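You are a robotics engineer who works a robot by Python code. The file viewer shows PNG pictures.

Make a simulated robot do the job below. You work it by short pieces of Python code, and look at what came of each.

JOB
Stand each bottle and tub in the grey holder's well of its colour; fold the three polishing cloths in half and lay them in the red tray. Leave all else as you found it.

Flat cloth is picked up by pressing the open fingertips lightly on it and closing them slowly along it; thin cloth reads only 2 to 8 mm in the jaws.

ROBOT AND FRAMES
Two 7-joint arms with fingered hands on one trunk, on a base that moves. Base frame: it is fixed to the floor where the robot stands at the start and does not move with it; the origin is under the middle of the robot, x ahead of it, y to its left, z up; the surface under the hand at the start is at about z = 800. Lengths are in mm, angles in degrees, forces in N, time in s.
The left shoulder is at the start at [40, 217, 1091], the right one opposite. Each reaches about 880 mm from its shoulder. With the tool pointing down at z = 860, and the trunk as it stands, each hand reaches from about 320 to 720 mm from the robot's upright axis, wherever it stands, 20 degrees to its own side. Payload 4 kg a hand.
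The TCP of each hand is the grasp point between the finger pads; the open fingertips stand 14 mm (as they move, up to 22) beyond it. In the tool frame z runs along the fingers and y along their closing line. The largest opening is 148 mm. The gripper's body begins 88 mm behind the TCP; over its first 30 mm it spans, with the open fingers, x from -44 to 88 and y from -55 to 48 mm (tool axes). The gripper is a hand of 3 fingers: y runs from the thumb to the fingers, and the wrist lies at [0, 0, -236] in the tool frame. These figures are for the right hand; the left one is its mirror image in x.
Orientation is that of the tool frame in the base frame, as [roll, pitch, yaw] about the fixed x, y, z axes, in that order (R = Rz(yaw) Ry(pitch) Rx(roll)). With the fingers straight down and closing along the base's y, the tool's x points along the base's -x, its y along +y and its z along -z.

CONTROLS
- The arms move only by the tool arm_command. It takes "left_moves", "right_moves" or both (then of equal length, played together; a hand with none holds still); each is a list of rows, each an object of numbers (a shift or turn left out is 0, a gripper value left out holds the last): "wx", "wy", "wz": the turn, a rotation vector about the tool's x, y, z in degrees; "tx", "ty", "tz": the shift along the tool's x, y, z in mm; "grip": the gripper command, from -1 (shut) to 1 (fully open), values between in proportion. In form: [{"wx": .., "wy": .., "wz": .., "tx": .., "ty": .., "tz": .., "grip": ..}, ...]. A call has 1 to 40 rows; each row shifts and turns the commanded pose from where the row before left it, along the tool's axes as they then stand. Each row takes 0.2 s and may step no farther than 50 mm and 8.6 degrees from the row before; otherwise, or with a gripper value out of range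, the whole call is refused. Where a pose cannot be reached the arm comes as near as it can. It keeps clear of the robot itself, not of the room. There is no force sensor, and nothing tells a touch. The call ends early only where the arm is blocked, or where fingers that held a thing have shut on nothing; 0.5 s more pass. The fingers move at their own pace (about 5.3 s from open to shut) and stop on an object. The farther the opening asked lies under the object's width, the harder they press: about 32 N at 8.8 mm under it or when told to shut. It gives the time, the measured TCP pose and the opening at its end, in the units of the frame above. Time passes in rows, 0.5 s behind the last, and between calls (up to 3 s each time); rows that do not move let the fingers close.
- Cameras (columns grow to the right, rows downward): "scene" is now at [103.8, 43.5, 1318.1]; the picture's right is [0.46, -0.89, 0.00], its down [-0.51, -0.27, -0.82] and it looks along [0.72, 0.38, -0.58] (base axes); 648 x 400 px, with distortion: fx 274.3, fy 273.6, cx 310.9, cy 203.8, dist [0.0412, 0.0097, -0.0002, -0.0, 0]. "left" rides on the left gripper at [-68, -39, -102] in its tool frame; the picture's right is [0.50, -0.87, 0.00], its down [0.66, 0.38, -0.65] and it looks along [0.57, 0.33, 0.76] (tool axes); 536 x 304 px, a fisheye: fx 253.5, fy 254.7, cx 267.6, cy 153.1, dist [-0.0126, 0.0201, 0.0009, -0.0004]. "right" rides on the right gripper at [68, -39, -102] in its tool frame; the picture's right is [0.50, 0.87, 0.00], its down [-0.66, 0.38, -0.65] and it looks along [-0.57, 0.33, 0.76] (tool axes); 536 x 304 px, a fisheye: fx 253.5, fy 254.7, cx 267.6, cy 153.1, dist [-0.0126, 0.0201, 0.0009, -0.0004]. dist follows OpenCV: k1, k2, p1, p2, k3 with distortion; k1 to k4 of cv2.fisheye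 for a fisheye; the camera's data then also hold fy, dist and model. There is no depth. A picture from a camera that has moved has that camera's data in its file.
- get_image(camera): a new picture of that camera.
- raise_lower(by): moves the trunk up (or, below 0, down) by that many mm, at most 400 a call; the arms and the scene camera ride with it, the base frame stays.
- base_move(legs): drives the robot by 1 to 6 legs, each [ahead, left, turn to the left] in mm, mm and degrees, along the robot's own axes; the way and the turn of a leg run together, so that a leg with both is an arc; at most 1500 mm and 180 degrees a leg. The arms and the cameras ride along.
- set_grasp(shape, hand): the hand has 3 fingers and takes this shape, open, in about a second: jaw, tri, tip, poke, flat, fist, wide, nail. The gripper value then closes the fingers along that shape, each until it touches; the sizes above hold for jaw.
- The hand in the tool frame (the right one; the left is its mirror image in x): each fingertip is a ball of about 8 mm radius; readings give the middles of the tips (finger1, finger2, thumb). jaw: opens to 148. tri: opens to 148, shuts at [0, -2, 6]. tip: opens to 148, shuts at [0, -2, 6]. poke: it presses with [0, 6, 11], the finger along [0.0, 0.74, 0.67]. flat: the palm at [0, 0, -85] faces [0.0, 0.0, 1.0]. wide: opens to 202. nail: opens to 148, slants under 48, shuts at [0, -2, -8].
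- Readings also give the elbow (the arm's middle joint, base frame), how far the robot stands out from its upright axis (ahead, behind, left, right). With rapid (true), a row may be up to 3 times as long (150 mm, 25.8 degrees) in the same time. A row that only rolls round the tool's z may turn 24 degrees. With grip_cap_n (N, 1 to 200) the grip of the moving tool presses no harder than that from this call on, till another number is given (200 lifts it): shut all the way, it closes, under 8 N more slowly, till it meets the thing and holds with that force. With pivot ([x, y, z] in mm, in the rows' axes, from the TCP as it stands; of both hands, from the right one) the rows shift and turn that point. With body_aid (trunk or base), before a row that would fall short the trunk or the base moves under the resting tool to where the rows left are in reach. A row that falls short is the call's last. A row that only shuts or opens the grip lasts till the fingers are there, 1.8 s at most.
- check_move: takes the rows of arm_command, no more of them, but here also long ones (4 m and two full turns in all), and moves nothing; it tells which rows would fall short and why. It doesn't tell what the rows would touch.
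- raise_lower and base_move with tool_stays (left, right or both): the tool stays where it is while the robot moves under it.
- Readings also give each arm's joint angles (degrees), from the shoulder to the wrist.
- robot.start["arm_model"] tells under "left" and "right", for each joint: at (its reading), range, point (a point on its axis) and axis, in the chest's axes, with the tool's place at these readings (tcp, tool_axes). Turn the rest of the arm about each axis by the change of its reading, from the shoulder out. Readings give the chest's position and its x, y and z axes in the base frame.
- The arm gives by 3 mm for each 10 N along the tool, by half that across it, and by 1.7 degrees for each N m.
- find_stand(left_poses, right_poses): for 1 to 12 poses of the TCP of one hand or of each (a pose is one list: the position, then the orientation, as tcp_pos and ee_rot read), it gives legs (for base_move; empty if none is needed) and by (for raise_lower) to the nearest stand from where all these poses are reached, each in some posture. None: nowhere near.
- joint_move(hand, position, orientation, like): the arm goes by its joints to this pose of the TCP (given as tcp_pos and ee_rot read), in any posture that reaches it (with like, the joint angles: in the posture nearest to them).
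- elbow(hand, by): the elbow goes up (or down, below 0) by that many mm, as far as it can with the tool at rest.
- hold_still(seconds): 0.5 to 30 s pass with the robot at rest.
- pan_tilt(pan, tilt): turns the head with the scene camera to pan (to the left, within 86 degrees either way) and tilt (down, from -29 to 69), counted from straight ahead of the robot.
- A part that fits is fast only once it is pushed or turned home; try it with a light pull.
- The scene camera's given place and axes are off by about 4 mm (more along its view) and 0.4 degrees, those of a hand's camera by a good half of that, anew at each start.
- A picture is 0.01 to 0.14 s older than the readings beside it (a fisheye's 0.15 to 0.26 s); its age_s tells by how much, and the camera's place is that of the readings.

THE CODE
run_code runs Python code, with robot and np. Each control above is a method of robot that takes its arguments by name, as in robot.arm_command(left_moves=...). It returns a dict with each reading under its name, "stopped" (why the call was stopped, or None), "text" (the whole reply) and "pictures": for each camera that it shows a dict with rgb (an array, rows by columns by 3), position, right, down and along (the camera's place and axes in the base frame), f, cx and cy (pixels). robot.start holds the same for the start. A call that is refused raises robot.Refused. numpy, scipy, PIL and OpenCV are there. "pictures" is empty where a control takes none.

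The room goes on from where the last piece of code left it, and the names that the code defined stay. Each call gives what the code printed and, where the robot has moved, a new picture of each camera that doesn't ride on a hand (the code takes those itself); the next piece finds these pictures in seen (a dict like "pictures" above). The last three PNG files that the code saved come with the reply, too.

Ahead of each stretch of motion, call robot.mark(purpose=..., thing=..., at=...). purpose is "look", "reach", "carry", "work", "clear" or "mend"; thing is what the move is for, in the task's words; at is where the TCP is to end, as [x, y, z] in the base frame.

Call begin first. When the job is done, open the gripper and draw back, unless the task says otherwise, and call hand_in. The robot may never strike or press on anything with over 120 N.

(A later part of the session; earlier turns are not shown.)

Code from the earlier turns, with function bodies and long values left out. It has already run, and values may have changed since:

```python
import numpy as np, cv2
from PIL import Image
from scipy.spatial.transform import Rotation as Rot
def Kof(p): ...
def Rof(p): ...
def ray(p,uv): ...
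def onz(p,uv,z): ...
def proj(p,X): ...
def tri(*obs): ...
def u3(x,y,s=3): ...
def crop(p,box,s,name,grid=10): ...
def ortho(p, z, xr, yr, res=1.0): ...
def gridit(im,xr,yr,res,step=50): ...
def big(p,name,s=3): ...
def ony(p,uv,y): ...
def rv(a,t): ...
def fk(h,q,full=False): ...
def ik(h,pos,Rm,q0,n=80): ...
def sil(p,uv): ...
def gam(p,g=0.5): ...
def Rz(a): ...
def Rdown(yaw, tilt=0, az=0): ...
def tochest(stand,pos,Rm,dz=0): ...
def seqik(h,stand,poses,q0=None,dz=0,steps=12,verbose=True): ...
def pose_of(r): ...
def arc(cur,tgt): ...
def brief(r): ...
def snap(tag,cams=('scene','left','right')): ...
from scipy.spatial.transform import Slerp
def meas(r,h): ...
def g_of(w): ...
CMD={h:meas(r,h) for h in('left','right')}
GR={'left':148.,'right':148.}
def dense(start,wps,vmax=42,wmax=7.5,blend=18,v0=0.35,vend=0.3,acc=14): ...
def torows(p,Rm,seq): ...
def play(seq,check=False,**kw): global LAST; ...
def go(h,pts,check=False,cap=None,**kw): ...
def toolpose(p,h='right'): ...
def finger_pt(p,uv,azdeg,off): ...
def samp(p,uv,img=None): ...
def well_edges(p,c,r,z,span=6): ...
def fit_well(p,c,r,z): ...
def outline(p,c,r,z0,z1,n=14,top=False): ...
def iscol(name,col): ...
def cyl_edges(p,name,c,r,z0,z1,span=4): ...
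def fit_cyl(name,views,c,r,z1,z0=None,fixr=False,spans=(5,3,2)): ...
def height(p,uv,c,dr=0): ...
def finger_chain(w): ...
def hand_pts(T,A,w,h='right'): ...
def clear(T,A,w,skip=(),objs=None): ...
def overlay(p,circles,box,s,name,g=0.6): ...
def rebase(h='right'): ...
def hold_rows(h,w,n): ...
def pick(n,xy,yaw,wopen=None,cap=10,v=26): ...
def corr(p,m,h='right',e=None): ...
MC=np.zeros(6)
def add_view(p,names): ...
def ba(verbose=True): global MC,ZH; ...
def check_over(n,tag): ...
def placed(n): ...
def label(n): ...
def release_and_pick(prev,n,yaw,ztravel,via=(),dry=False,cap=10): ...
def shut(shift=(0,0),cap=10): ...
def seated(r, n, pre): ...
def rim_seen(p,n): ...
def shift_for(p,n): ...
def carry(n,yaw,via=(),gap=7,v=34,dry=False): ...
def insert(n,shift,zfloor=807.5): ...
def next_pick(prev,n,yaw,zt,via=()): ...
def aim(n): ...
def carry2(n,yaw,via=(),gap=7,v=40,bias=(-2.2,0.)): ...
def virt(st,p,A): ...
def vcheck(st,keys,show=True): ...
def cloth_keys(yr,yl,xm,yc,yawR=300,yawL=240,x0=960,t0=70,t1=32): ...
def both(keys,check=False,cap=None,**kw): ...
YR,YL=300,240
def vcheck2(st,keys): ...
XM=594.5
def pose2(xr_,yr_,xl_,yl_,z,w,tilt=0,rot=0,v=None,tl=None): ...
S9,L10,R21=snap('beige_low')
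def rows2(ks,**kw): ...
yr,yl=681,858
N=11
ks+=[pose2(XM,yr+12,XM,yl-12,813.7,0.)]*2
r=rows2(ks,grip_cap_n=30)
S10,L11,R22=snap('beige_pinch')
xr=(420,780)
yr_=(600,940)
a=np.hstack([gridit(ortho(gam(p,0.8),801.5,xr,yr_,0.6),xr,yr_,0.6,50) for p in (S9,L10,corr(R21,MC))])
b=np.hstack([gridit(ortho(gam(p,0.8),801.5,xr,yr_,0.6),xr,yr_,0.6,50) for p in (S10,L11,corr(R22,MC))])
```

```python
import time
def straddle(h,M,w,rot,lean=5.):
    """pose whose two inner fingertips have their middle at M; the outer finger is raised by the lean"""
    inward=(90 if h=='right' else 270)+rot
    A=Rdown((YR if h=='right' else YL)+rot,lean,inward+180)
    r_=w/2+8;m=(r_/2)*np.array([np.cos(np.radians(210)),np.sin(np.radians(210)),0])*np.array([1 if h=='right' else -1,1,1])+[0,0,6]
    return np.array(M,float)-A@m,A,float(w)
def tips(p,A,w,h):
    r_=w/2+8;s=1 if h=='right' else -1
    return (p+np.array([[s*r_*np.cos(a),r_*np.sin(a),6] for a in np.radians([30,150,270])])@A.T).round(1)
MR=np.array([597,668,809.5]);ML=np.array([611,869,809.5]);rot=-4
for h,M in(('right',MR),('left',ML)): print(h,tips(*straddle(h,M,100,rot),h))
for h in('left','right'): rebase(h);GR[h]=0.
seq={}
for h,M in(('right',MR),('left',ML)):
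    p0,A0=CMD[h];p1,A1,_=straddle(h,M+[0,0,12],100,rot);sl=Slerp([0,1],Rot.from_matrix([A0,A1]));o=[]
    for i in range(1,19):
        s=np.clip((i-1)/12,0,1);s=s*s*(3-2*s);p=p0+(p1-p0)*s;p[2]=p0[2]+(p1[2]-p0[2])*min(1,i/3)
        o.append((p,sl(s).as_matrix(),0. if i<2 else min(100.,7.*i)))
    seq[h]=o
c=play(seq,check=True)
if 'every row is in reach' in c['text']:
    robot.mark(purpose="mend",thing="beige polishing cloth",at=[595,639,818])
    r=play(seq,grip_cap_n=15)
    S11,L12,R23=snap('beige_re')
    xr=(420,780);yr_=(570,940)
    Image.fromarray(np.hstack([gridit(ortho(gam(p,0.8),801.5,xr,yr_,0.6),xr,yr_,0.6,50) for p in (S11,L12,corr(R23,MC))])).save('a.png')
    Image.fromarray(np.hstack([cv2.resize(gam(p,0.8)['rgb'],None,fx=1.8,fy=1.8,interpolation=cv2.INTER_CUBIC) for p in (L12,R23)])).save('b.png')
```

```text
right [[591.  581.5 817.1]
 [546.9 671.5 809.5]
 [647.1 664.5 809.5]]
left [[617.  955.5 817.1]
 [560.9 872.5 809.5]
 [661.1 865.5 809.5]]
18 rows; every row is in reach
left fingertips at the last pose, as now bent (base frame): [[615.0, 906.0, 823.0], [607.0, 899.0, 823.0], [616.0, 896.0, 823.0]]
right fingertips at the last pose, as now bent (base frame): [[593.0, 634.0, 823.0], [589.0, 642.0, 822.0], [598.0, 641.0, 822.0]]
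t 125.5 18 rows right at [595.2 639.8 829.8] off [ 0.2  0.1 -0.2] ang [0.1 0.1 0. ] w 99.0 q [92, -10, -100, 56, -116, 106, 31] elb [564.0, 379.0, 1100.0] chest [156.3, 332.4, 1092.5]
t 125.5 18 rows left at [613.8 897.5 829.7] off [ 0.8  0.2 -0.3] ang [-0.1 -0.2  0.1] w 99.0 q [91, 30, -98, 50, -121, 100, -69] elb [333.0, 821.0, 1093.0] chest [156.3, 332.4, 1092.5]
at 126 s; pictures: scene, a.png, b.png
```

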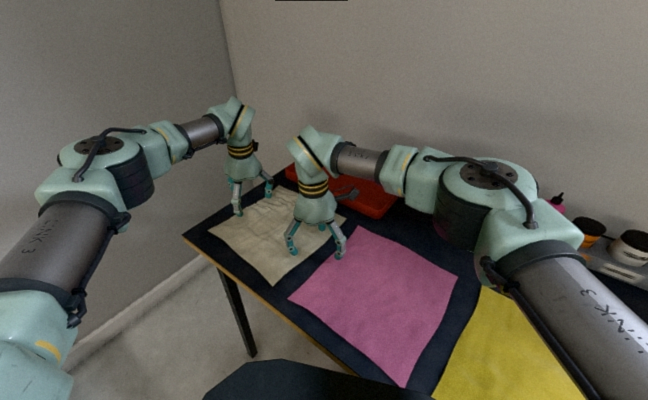

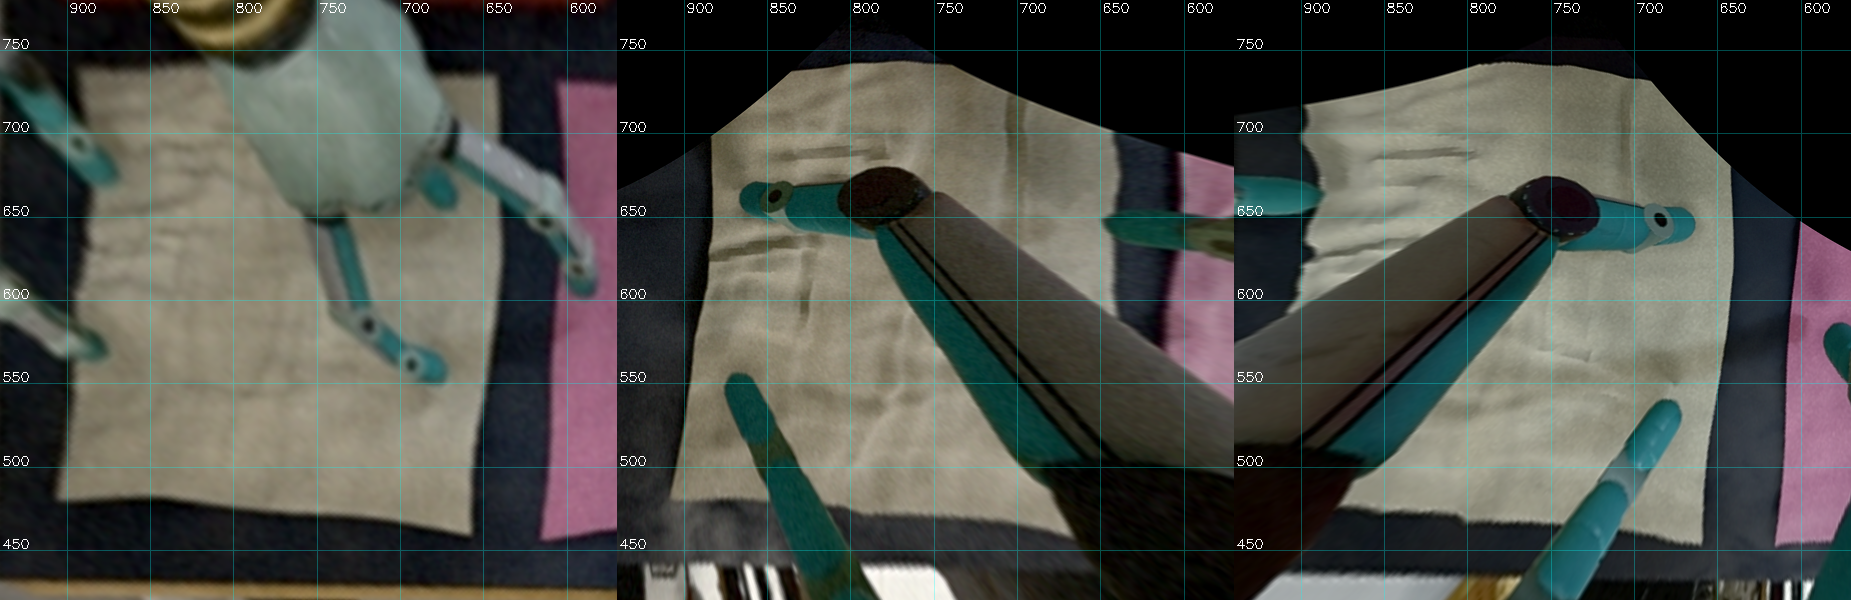

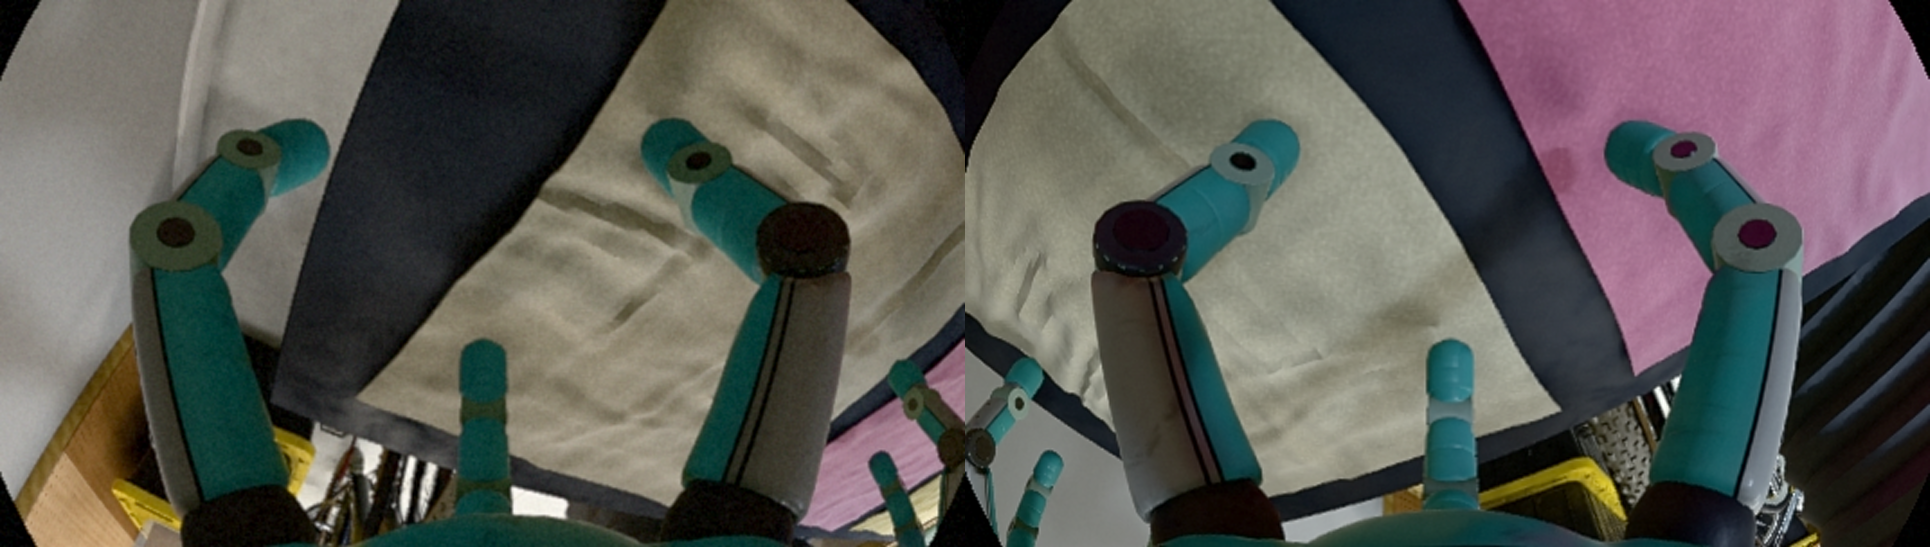

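```python
def srows(MR,ML,rot,zw,**kw):
    return play({'right':[straddle('right',MR+[0,0,dz],w,rot) for dz,w in zw],'left':[straddle('left',ML+[0,0,dz],w,rot) for dz,w in zw]},**kw)
def look(tag,box=(170,150,400,310),g=0.8):
    S_,L_,R_=snap(tag)
    Image.fromarray(np.hstack([cv2.resize(gam(p,g)['rgb'],None,fx=1.8,fy=1.8,interpolation=cv2.INTER_CUBIC) for p in (L_,R_)])).save('b.png')
    crop(gam(S_,0.85),box,5,'a.png',0);return S_,L_,R_
robot.mark(purpose="work",thing="beige polishing cloth",at=[596,665,815])
r=srows(MR,ML,rot,[(7,100),(2.5,100),(-0.5,100),(-2.2,100)])
print(r['left_fingertips'],r['right_fingertips'])
r=srows(MR,ML,rot,[(-2.2,w) for w in np.linspace(100,56,12)[1:]])
print(r['left_fingertips'],r['right_fingertips'])
V=look('beige_half')
```

```text
t 126.9 4 rows right at [595.3 639.5 817.4] off [ 0.3 -0.2  1.6] ang [0.4 0.2 0. ] w 99.0 q [90, -10, -100, 56, -116, 104, 31] elb [564.0, 380.0, 1091.0] chest [155.7, 331.6, 1092.6]
t 126.9 4 rows left at [613.6 897.4 817.3] off [0.6 0.1 1.5] ang [-0.2  0.   0.1] w 99.8 q [89, 29, -98, 49, -121, 99, -69] elb [336.0, 819.0, 1085.0] chest [155.7, 331.6, 1092.6]
[[-50.2, 28.9, 5.9], [50.1, 29.5, 6.4], [-0.2, -57.5, 6.4]] [[49.8, 29.3, 6.2], [-50.3, 29.2, 6.1], [0.7, -57.0, 5.9]]
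t 129.7 11 rows right at [595.2 650.5 816.3] off [-0.6 -0.1  1.5] ang [ 0.2 -0.   0. ] w 54.6 q [90, -12, -100, 51, -116, 105, 29] elb [553.0, 392.0, 1090.0] chest [155.5, 331.7, 1092.6]
t 129.7 11 rows left at [612.2 886.8 815.9] off [-0.   0.4  1.1] ang [-0.1 -0.3  0.1] w 55.3 q [89, 30, -97, 53, -121, 99, -66] elb [331.0, 823.0, 1085.0] chest [155.5, 331.7, 1092.6]
[[-30.2, 18.5, 6.0], [30.4, 17.6, 5.2], [0.2, -35.1, 4.8]] [[31.8, 17.8, 5.7], [-28.9, 17.5, 5.0], [-0.4, -35.1, 6.6]]
at 130 s; pictures: scene, b.png, a.png
```

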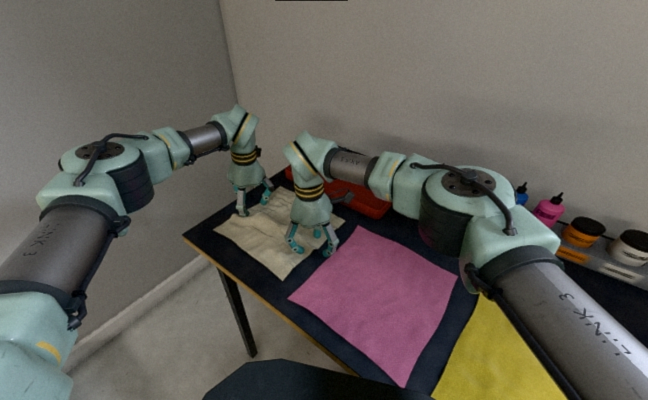

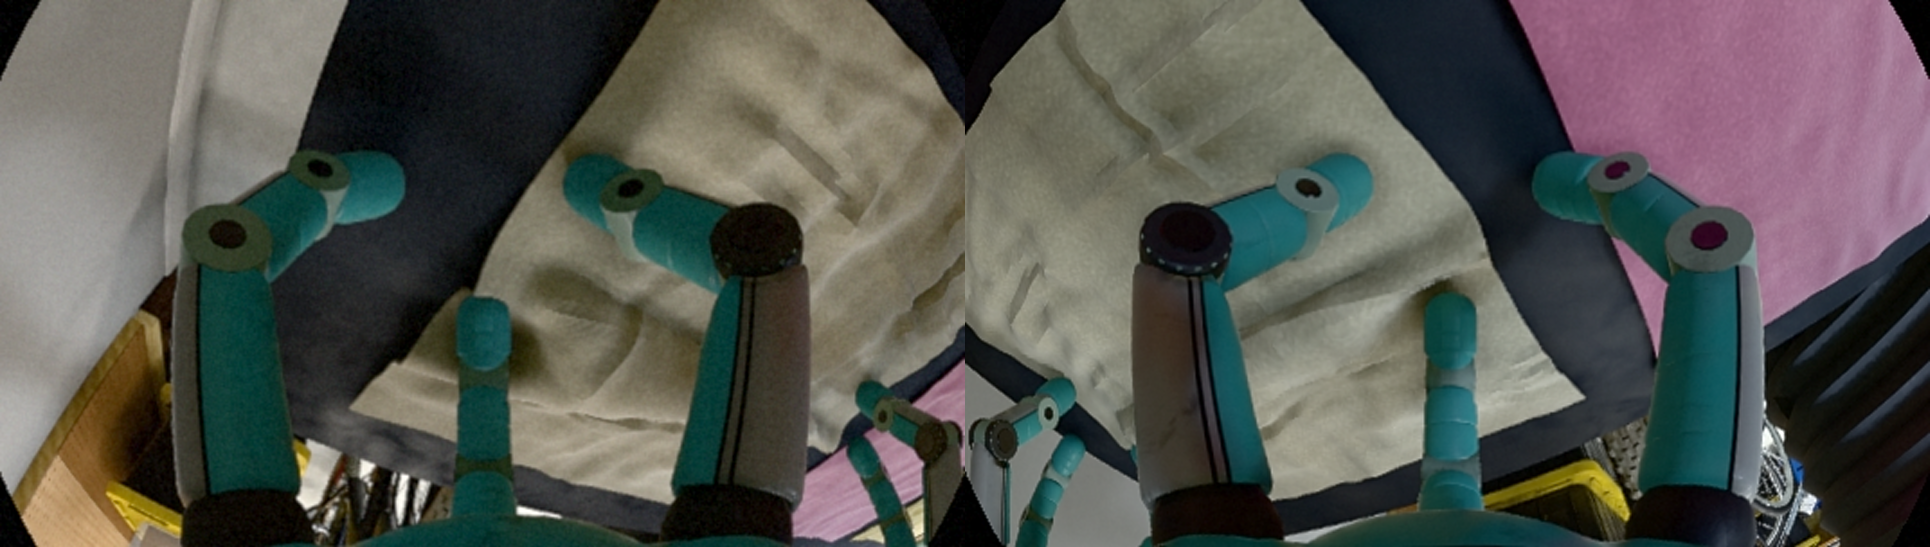

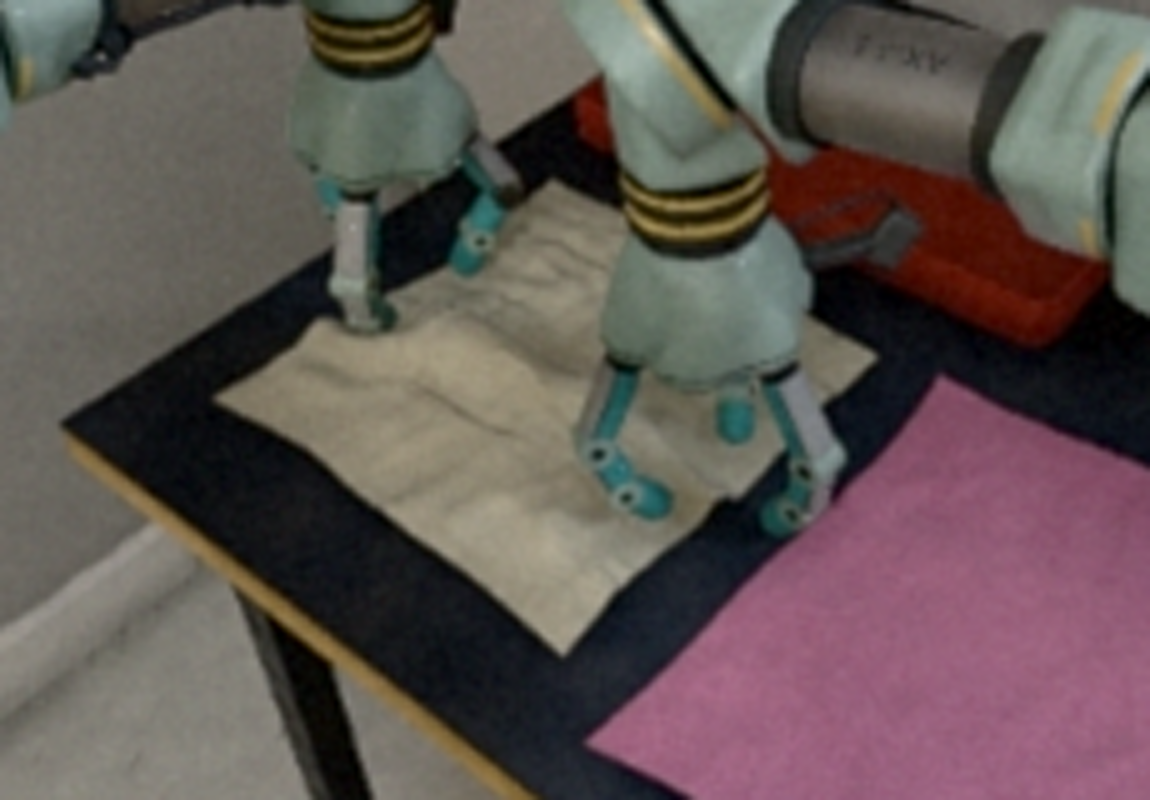

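```python
def orthos(V,name='a.png',xr=(420,780),yr_=(570,940),z=801.5,res=0.6):
    im=np.hstack([gridit(ortho(gam(p,0.8),z,xr,yr_,res),xr,yr_,res,50) for p in (V[0],V[1],corr(V[2],MC))]);Image.fromarray(im).save(name);return im
orthos(V)
crop(gam(V[1],0.8),(170,40,420,270),6,'b.png',0);crop(gam(V[2],0.8),(130,40,380,270),6,'c.png',0)
```

```text
at 130 s; pictures: a.png, b.png, c.png
```

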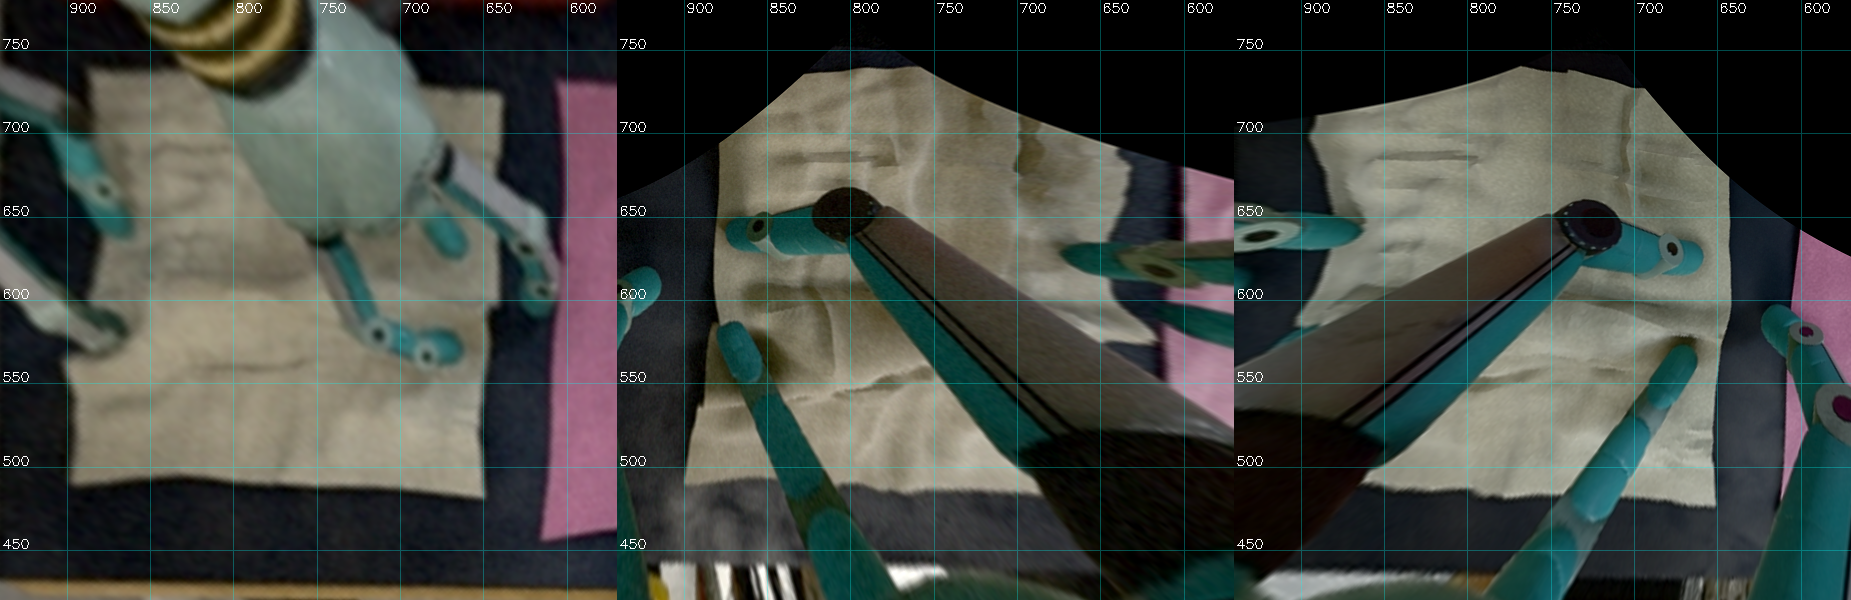

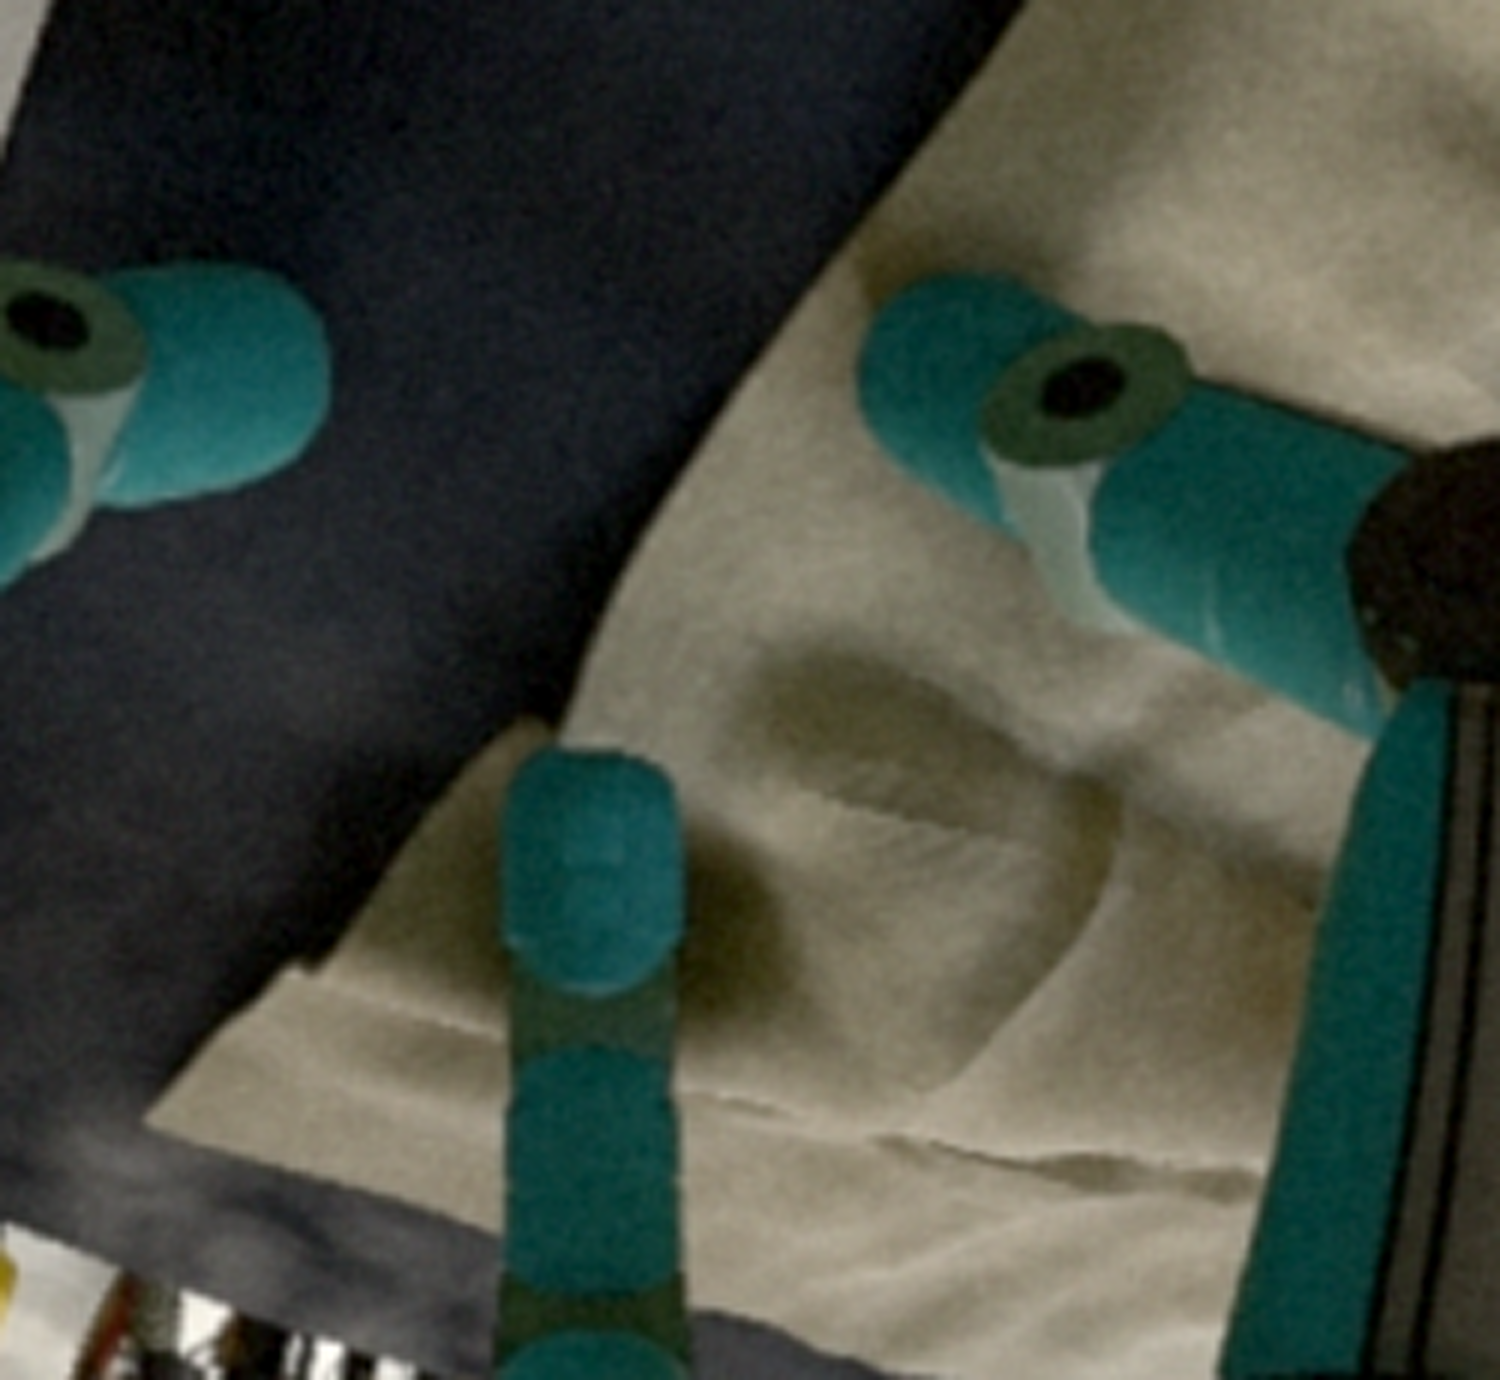

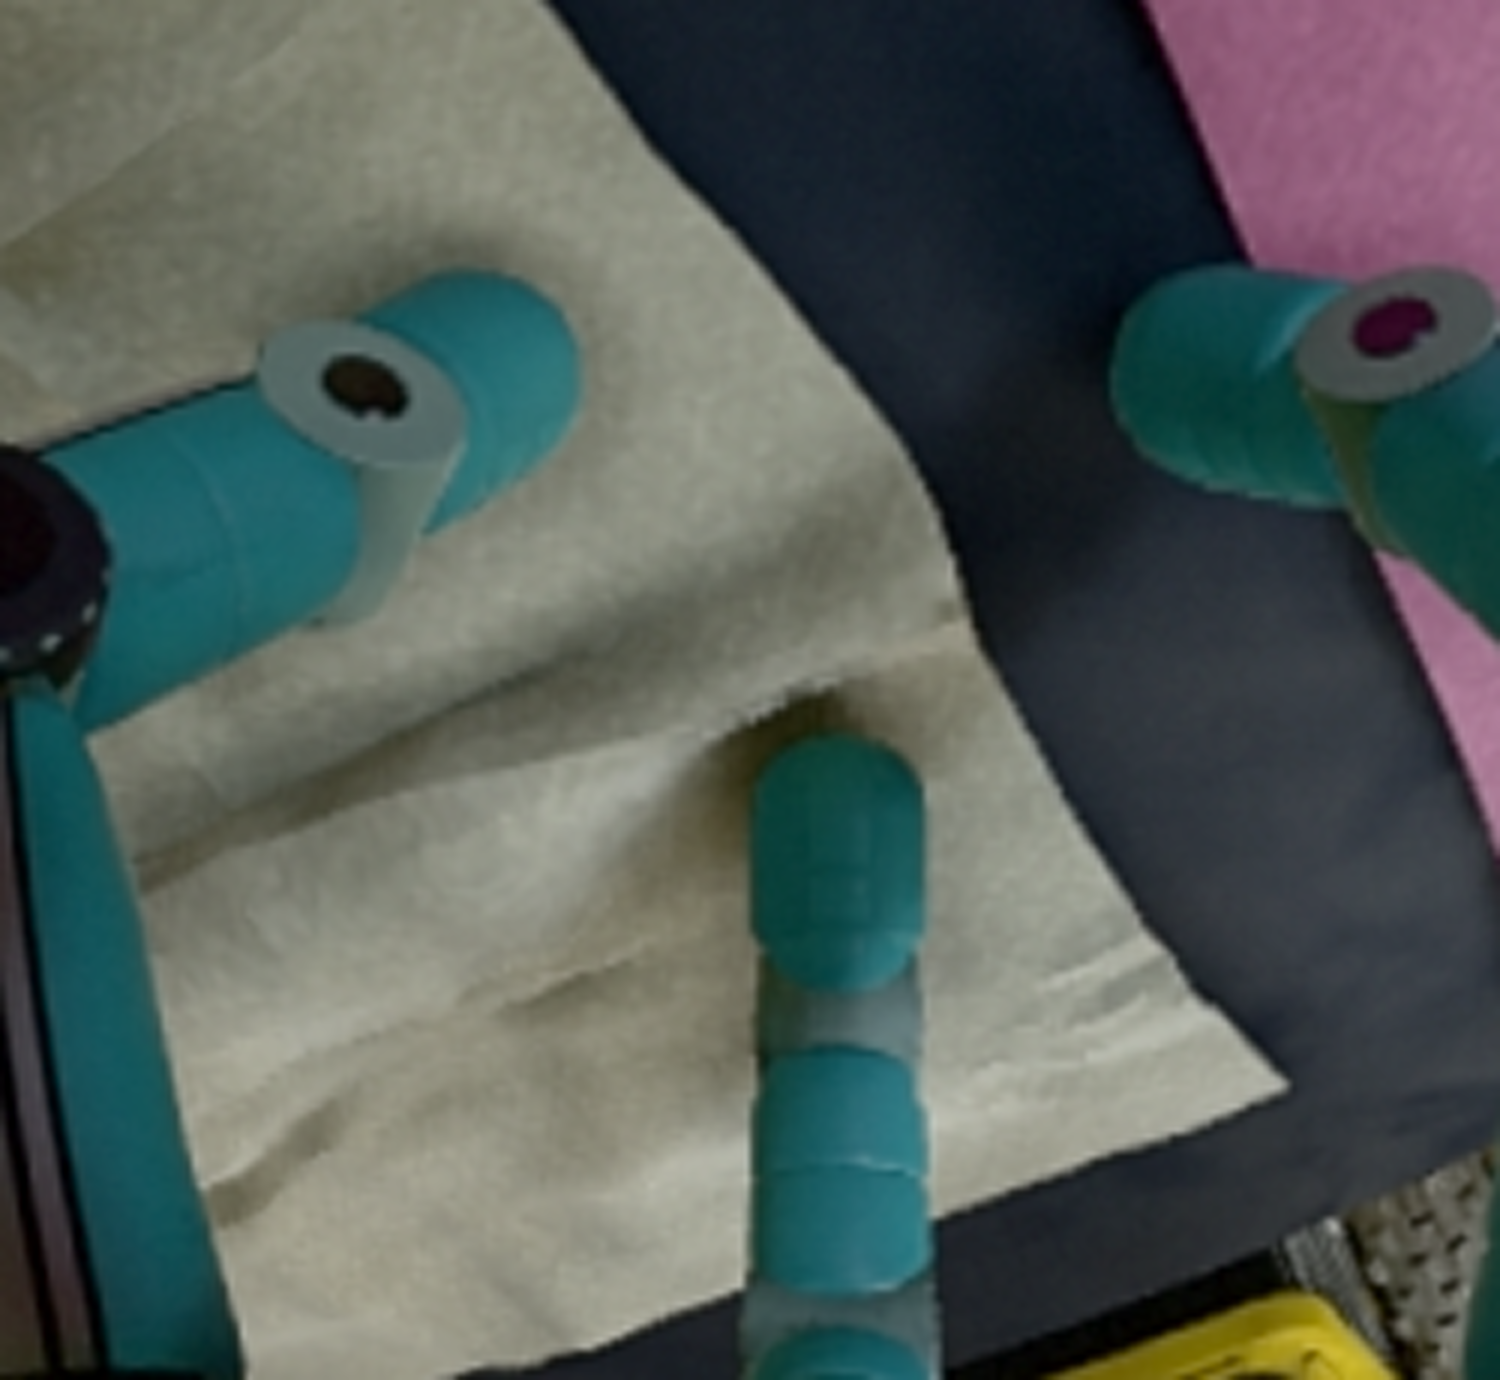

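```python
r=srows(MR,ML,rot,[(-2.5,w) for w in np.linspace(56,20,10)[1:]])
print(r['left_fingertips'],r['right_fingertips'])
V=look('beige_20');orthos(V,'c.png')
```

```text
t 132.5 9 rows right at [596.9 659.8 813.6] off [ 0.5  0.2 -0.2] ang [0.1 0.1 0. ] w 17.5 q [90, -14, -101, 46, -116, 105, 26] elb [542.0, 404.0, 1087.0] chest [156.2, 332.3, 1092.5]
t 132.5 9 rows left at [611.8 876.9 813.8] off [ 0.2 -0.5  0. ] ang [0.1 0.  0.1] w 15.7 q [89, 30, -98, 56, -122, 99, -63] elb [330.0, 824.0, 1085.0] chest [156.2, 332.3, 1092.5]
[[-7.9, 4.3, 2.5], [6.8, 3.6, 2.4], [0.8, -10.5, 4.4]] [[8.4, 1.9, 2.7], [-8.4, 3.6, 1.7], [-0.1, -9.7, 1.8]]
at 133 s; pictures: scene, b.png, a.png, c.png
```

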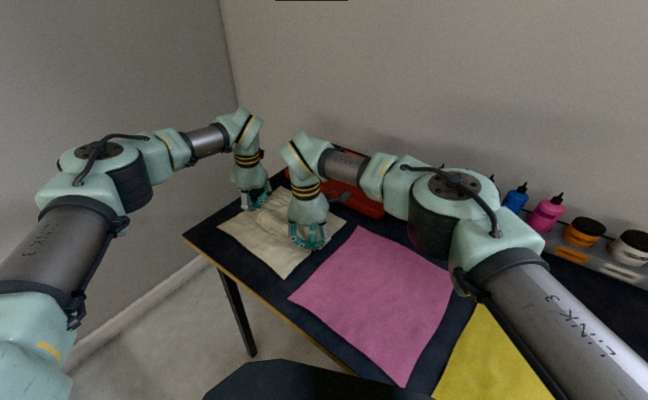

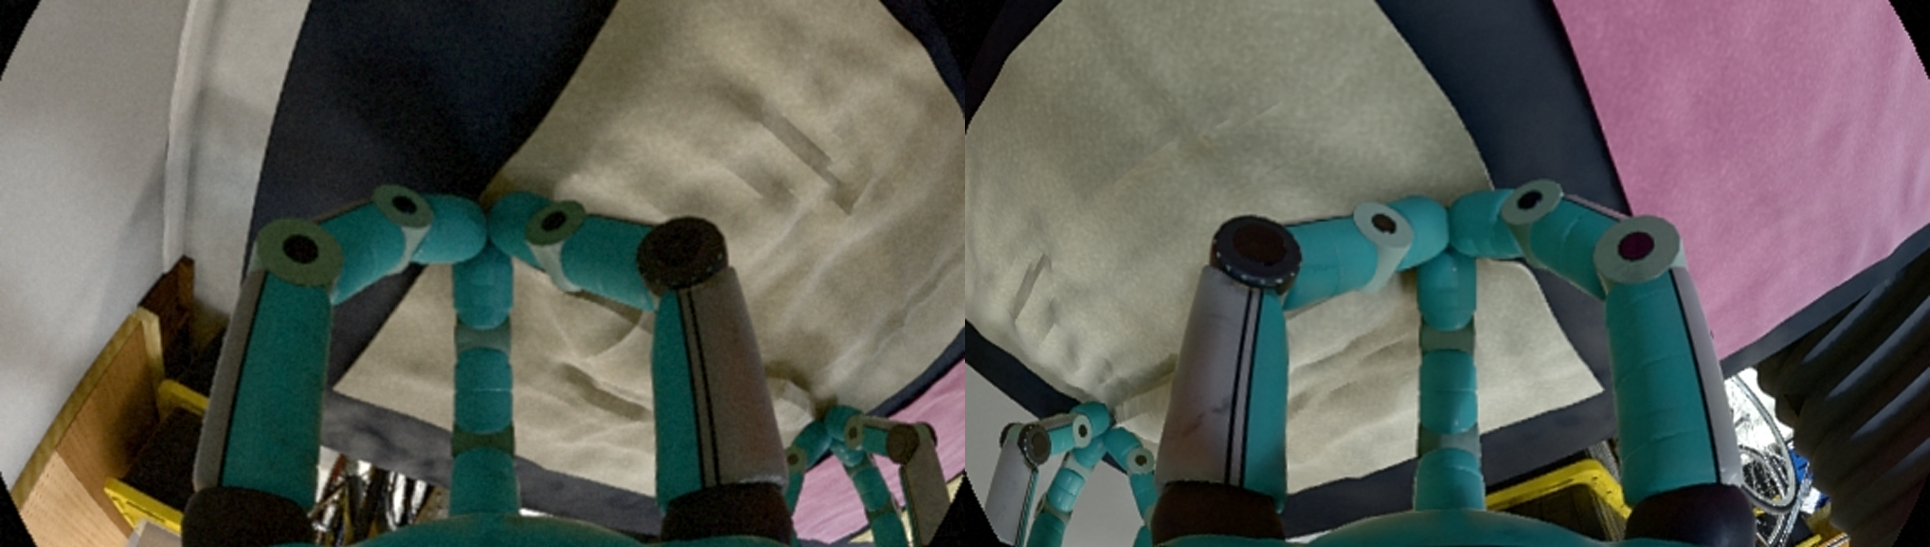

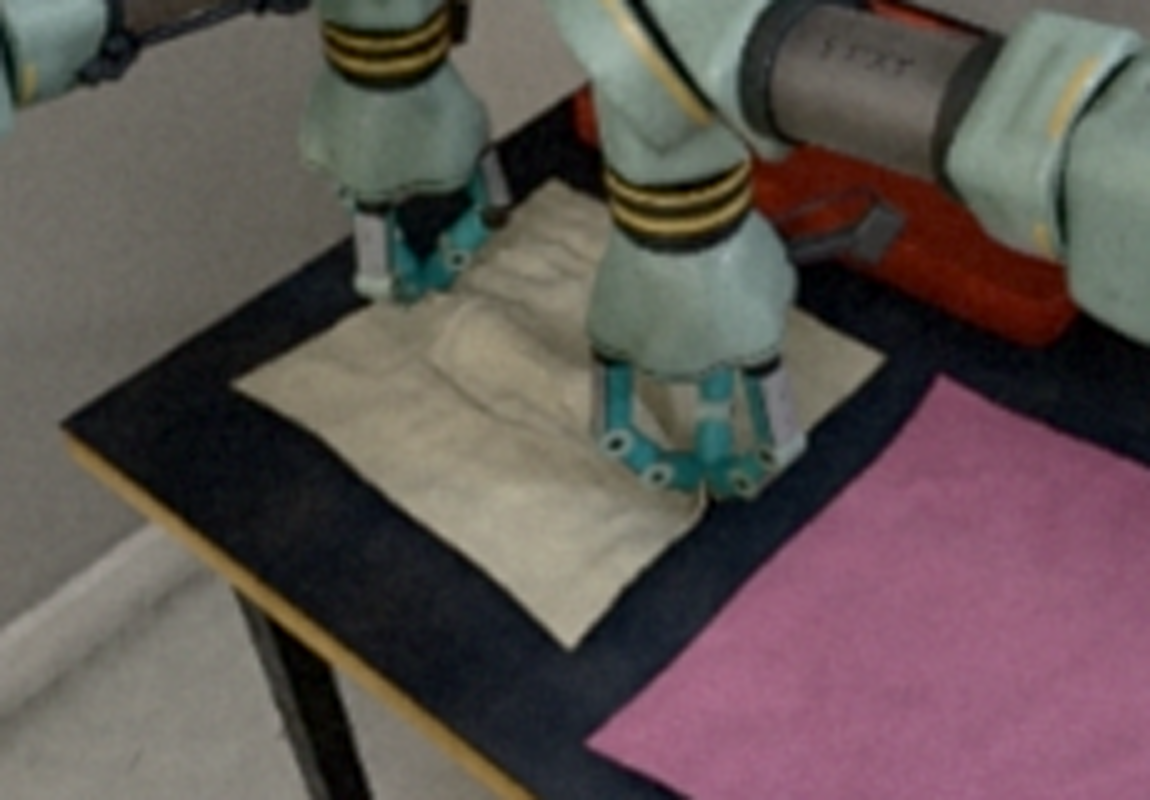

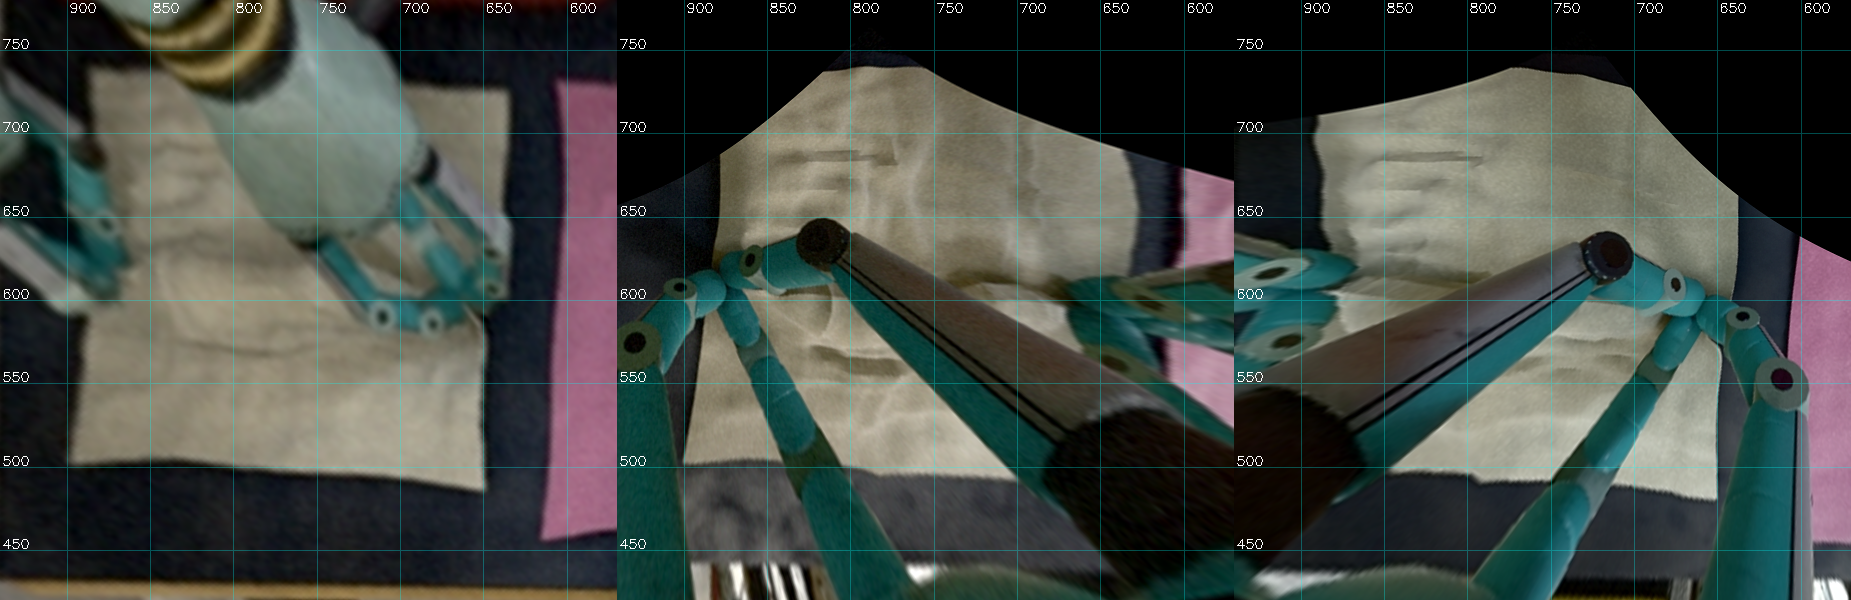

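```python
a=crop(gam(V[1],0.7),(200,80,350,200),6,'a.png',0);b=crop(gam(V[2],0.7),(190,80,340,200),6,'a.png',0)
Image.fromarray(np.hstack([a,b])).save('a.png')
a=crop(gam(V[1],0.7),(400,180,530,290),7,'b.png',0);b=crop(gam(V[2],0.7),(5,180,135,290),7,'b.png',0)
Image.fromarray(np.hstack([a,b])).save('b.png')
crop(gam(V[0],0.8),(235,190,345,270),14,'c.png',0)
print(r['text'])
```

```text
clock: 132.5
left_tcp_pos: [611.8, 876.9, 813.8]
left_ee_rot: [177.4, 4.4, -124.0]
left_grip_width: 15.7
left_shape: jaw
left_fingertips: [[-7.9, 4.3, 2.5], [6.8, 3.6, 2.4], [0.8, -10.5, 4.4]]
left_joint angles: [89.2, 30.2, -97.5, 55.7, -121.9, 99.3, -63.4]
left_elbow: [330.0, 824.0, 1085.0]
right_tcp_pos: [596.9, 659.8, 813.6]
right_ee_rot: [177.5, -4.2, -63.9]
right_grip_width: 17.5
right_shape: jaw
right_fingertips: [[8.4, 1.9, 2.7], [-8.4, 3.6, 1.7], [-0.1, -9.7, 1.8]]
right_joint angles: [89.9, -14.5, -101.0, 46.5, -115.7, 104.8, 26.4]
right_elbow: [542.0, 404.0, 1087.0]
left joints allow a turn about the tool's z of: [110.0, -250.0]
right joints allow a turn about the tool's z of: [160.0, -200.0]
trunk travel left (down, up): [-263.0, 242.0]
robot x, y, heading: [150.7, 328.6, 24.9]
stands out: [750.0, 280.0, 440.0, 280.0]
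chest position: [156.2, 332.3, 1092.5]
chest axes: [[0.9069, 0.4213, -0.0054], [-0.4213, 0.9069, -0.0017], [0.0042, 0.0038, 1.0]]
head pan, tilt: [12.1, 40.0]
at 133 s; pictures: a.png, b.png, c.png
```

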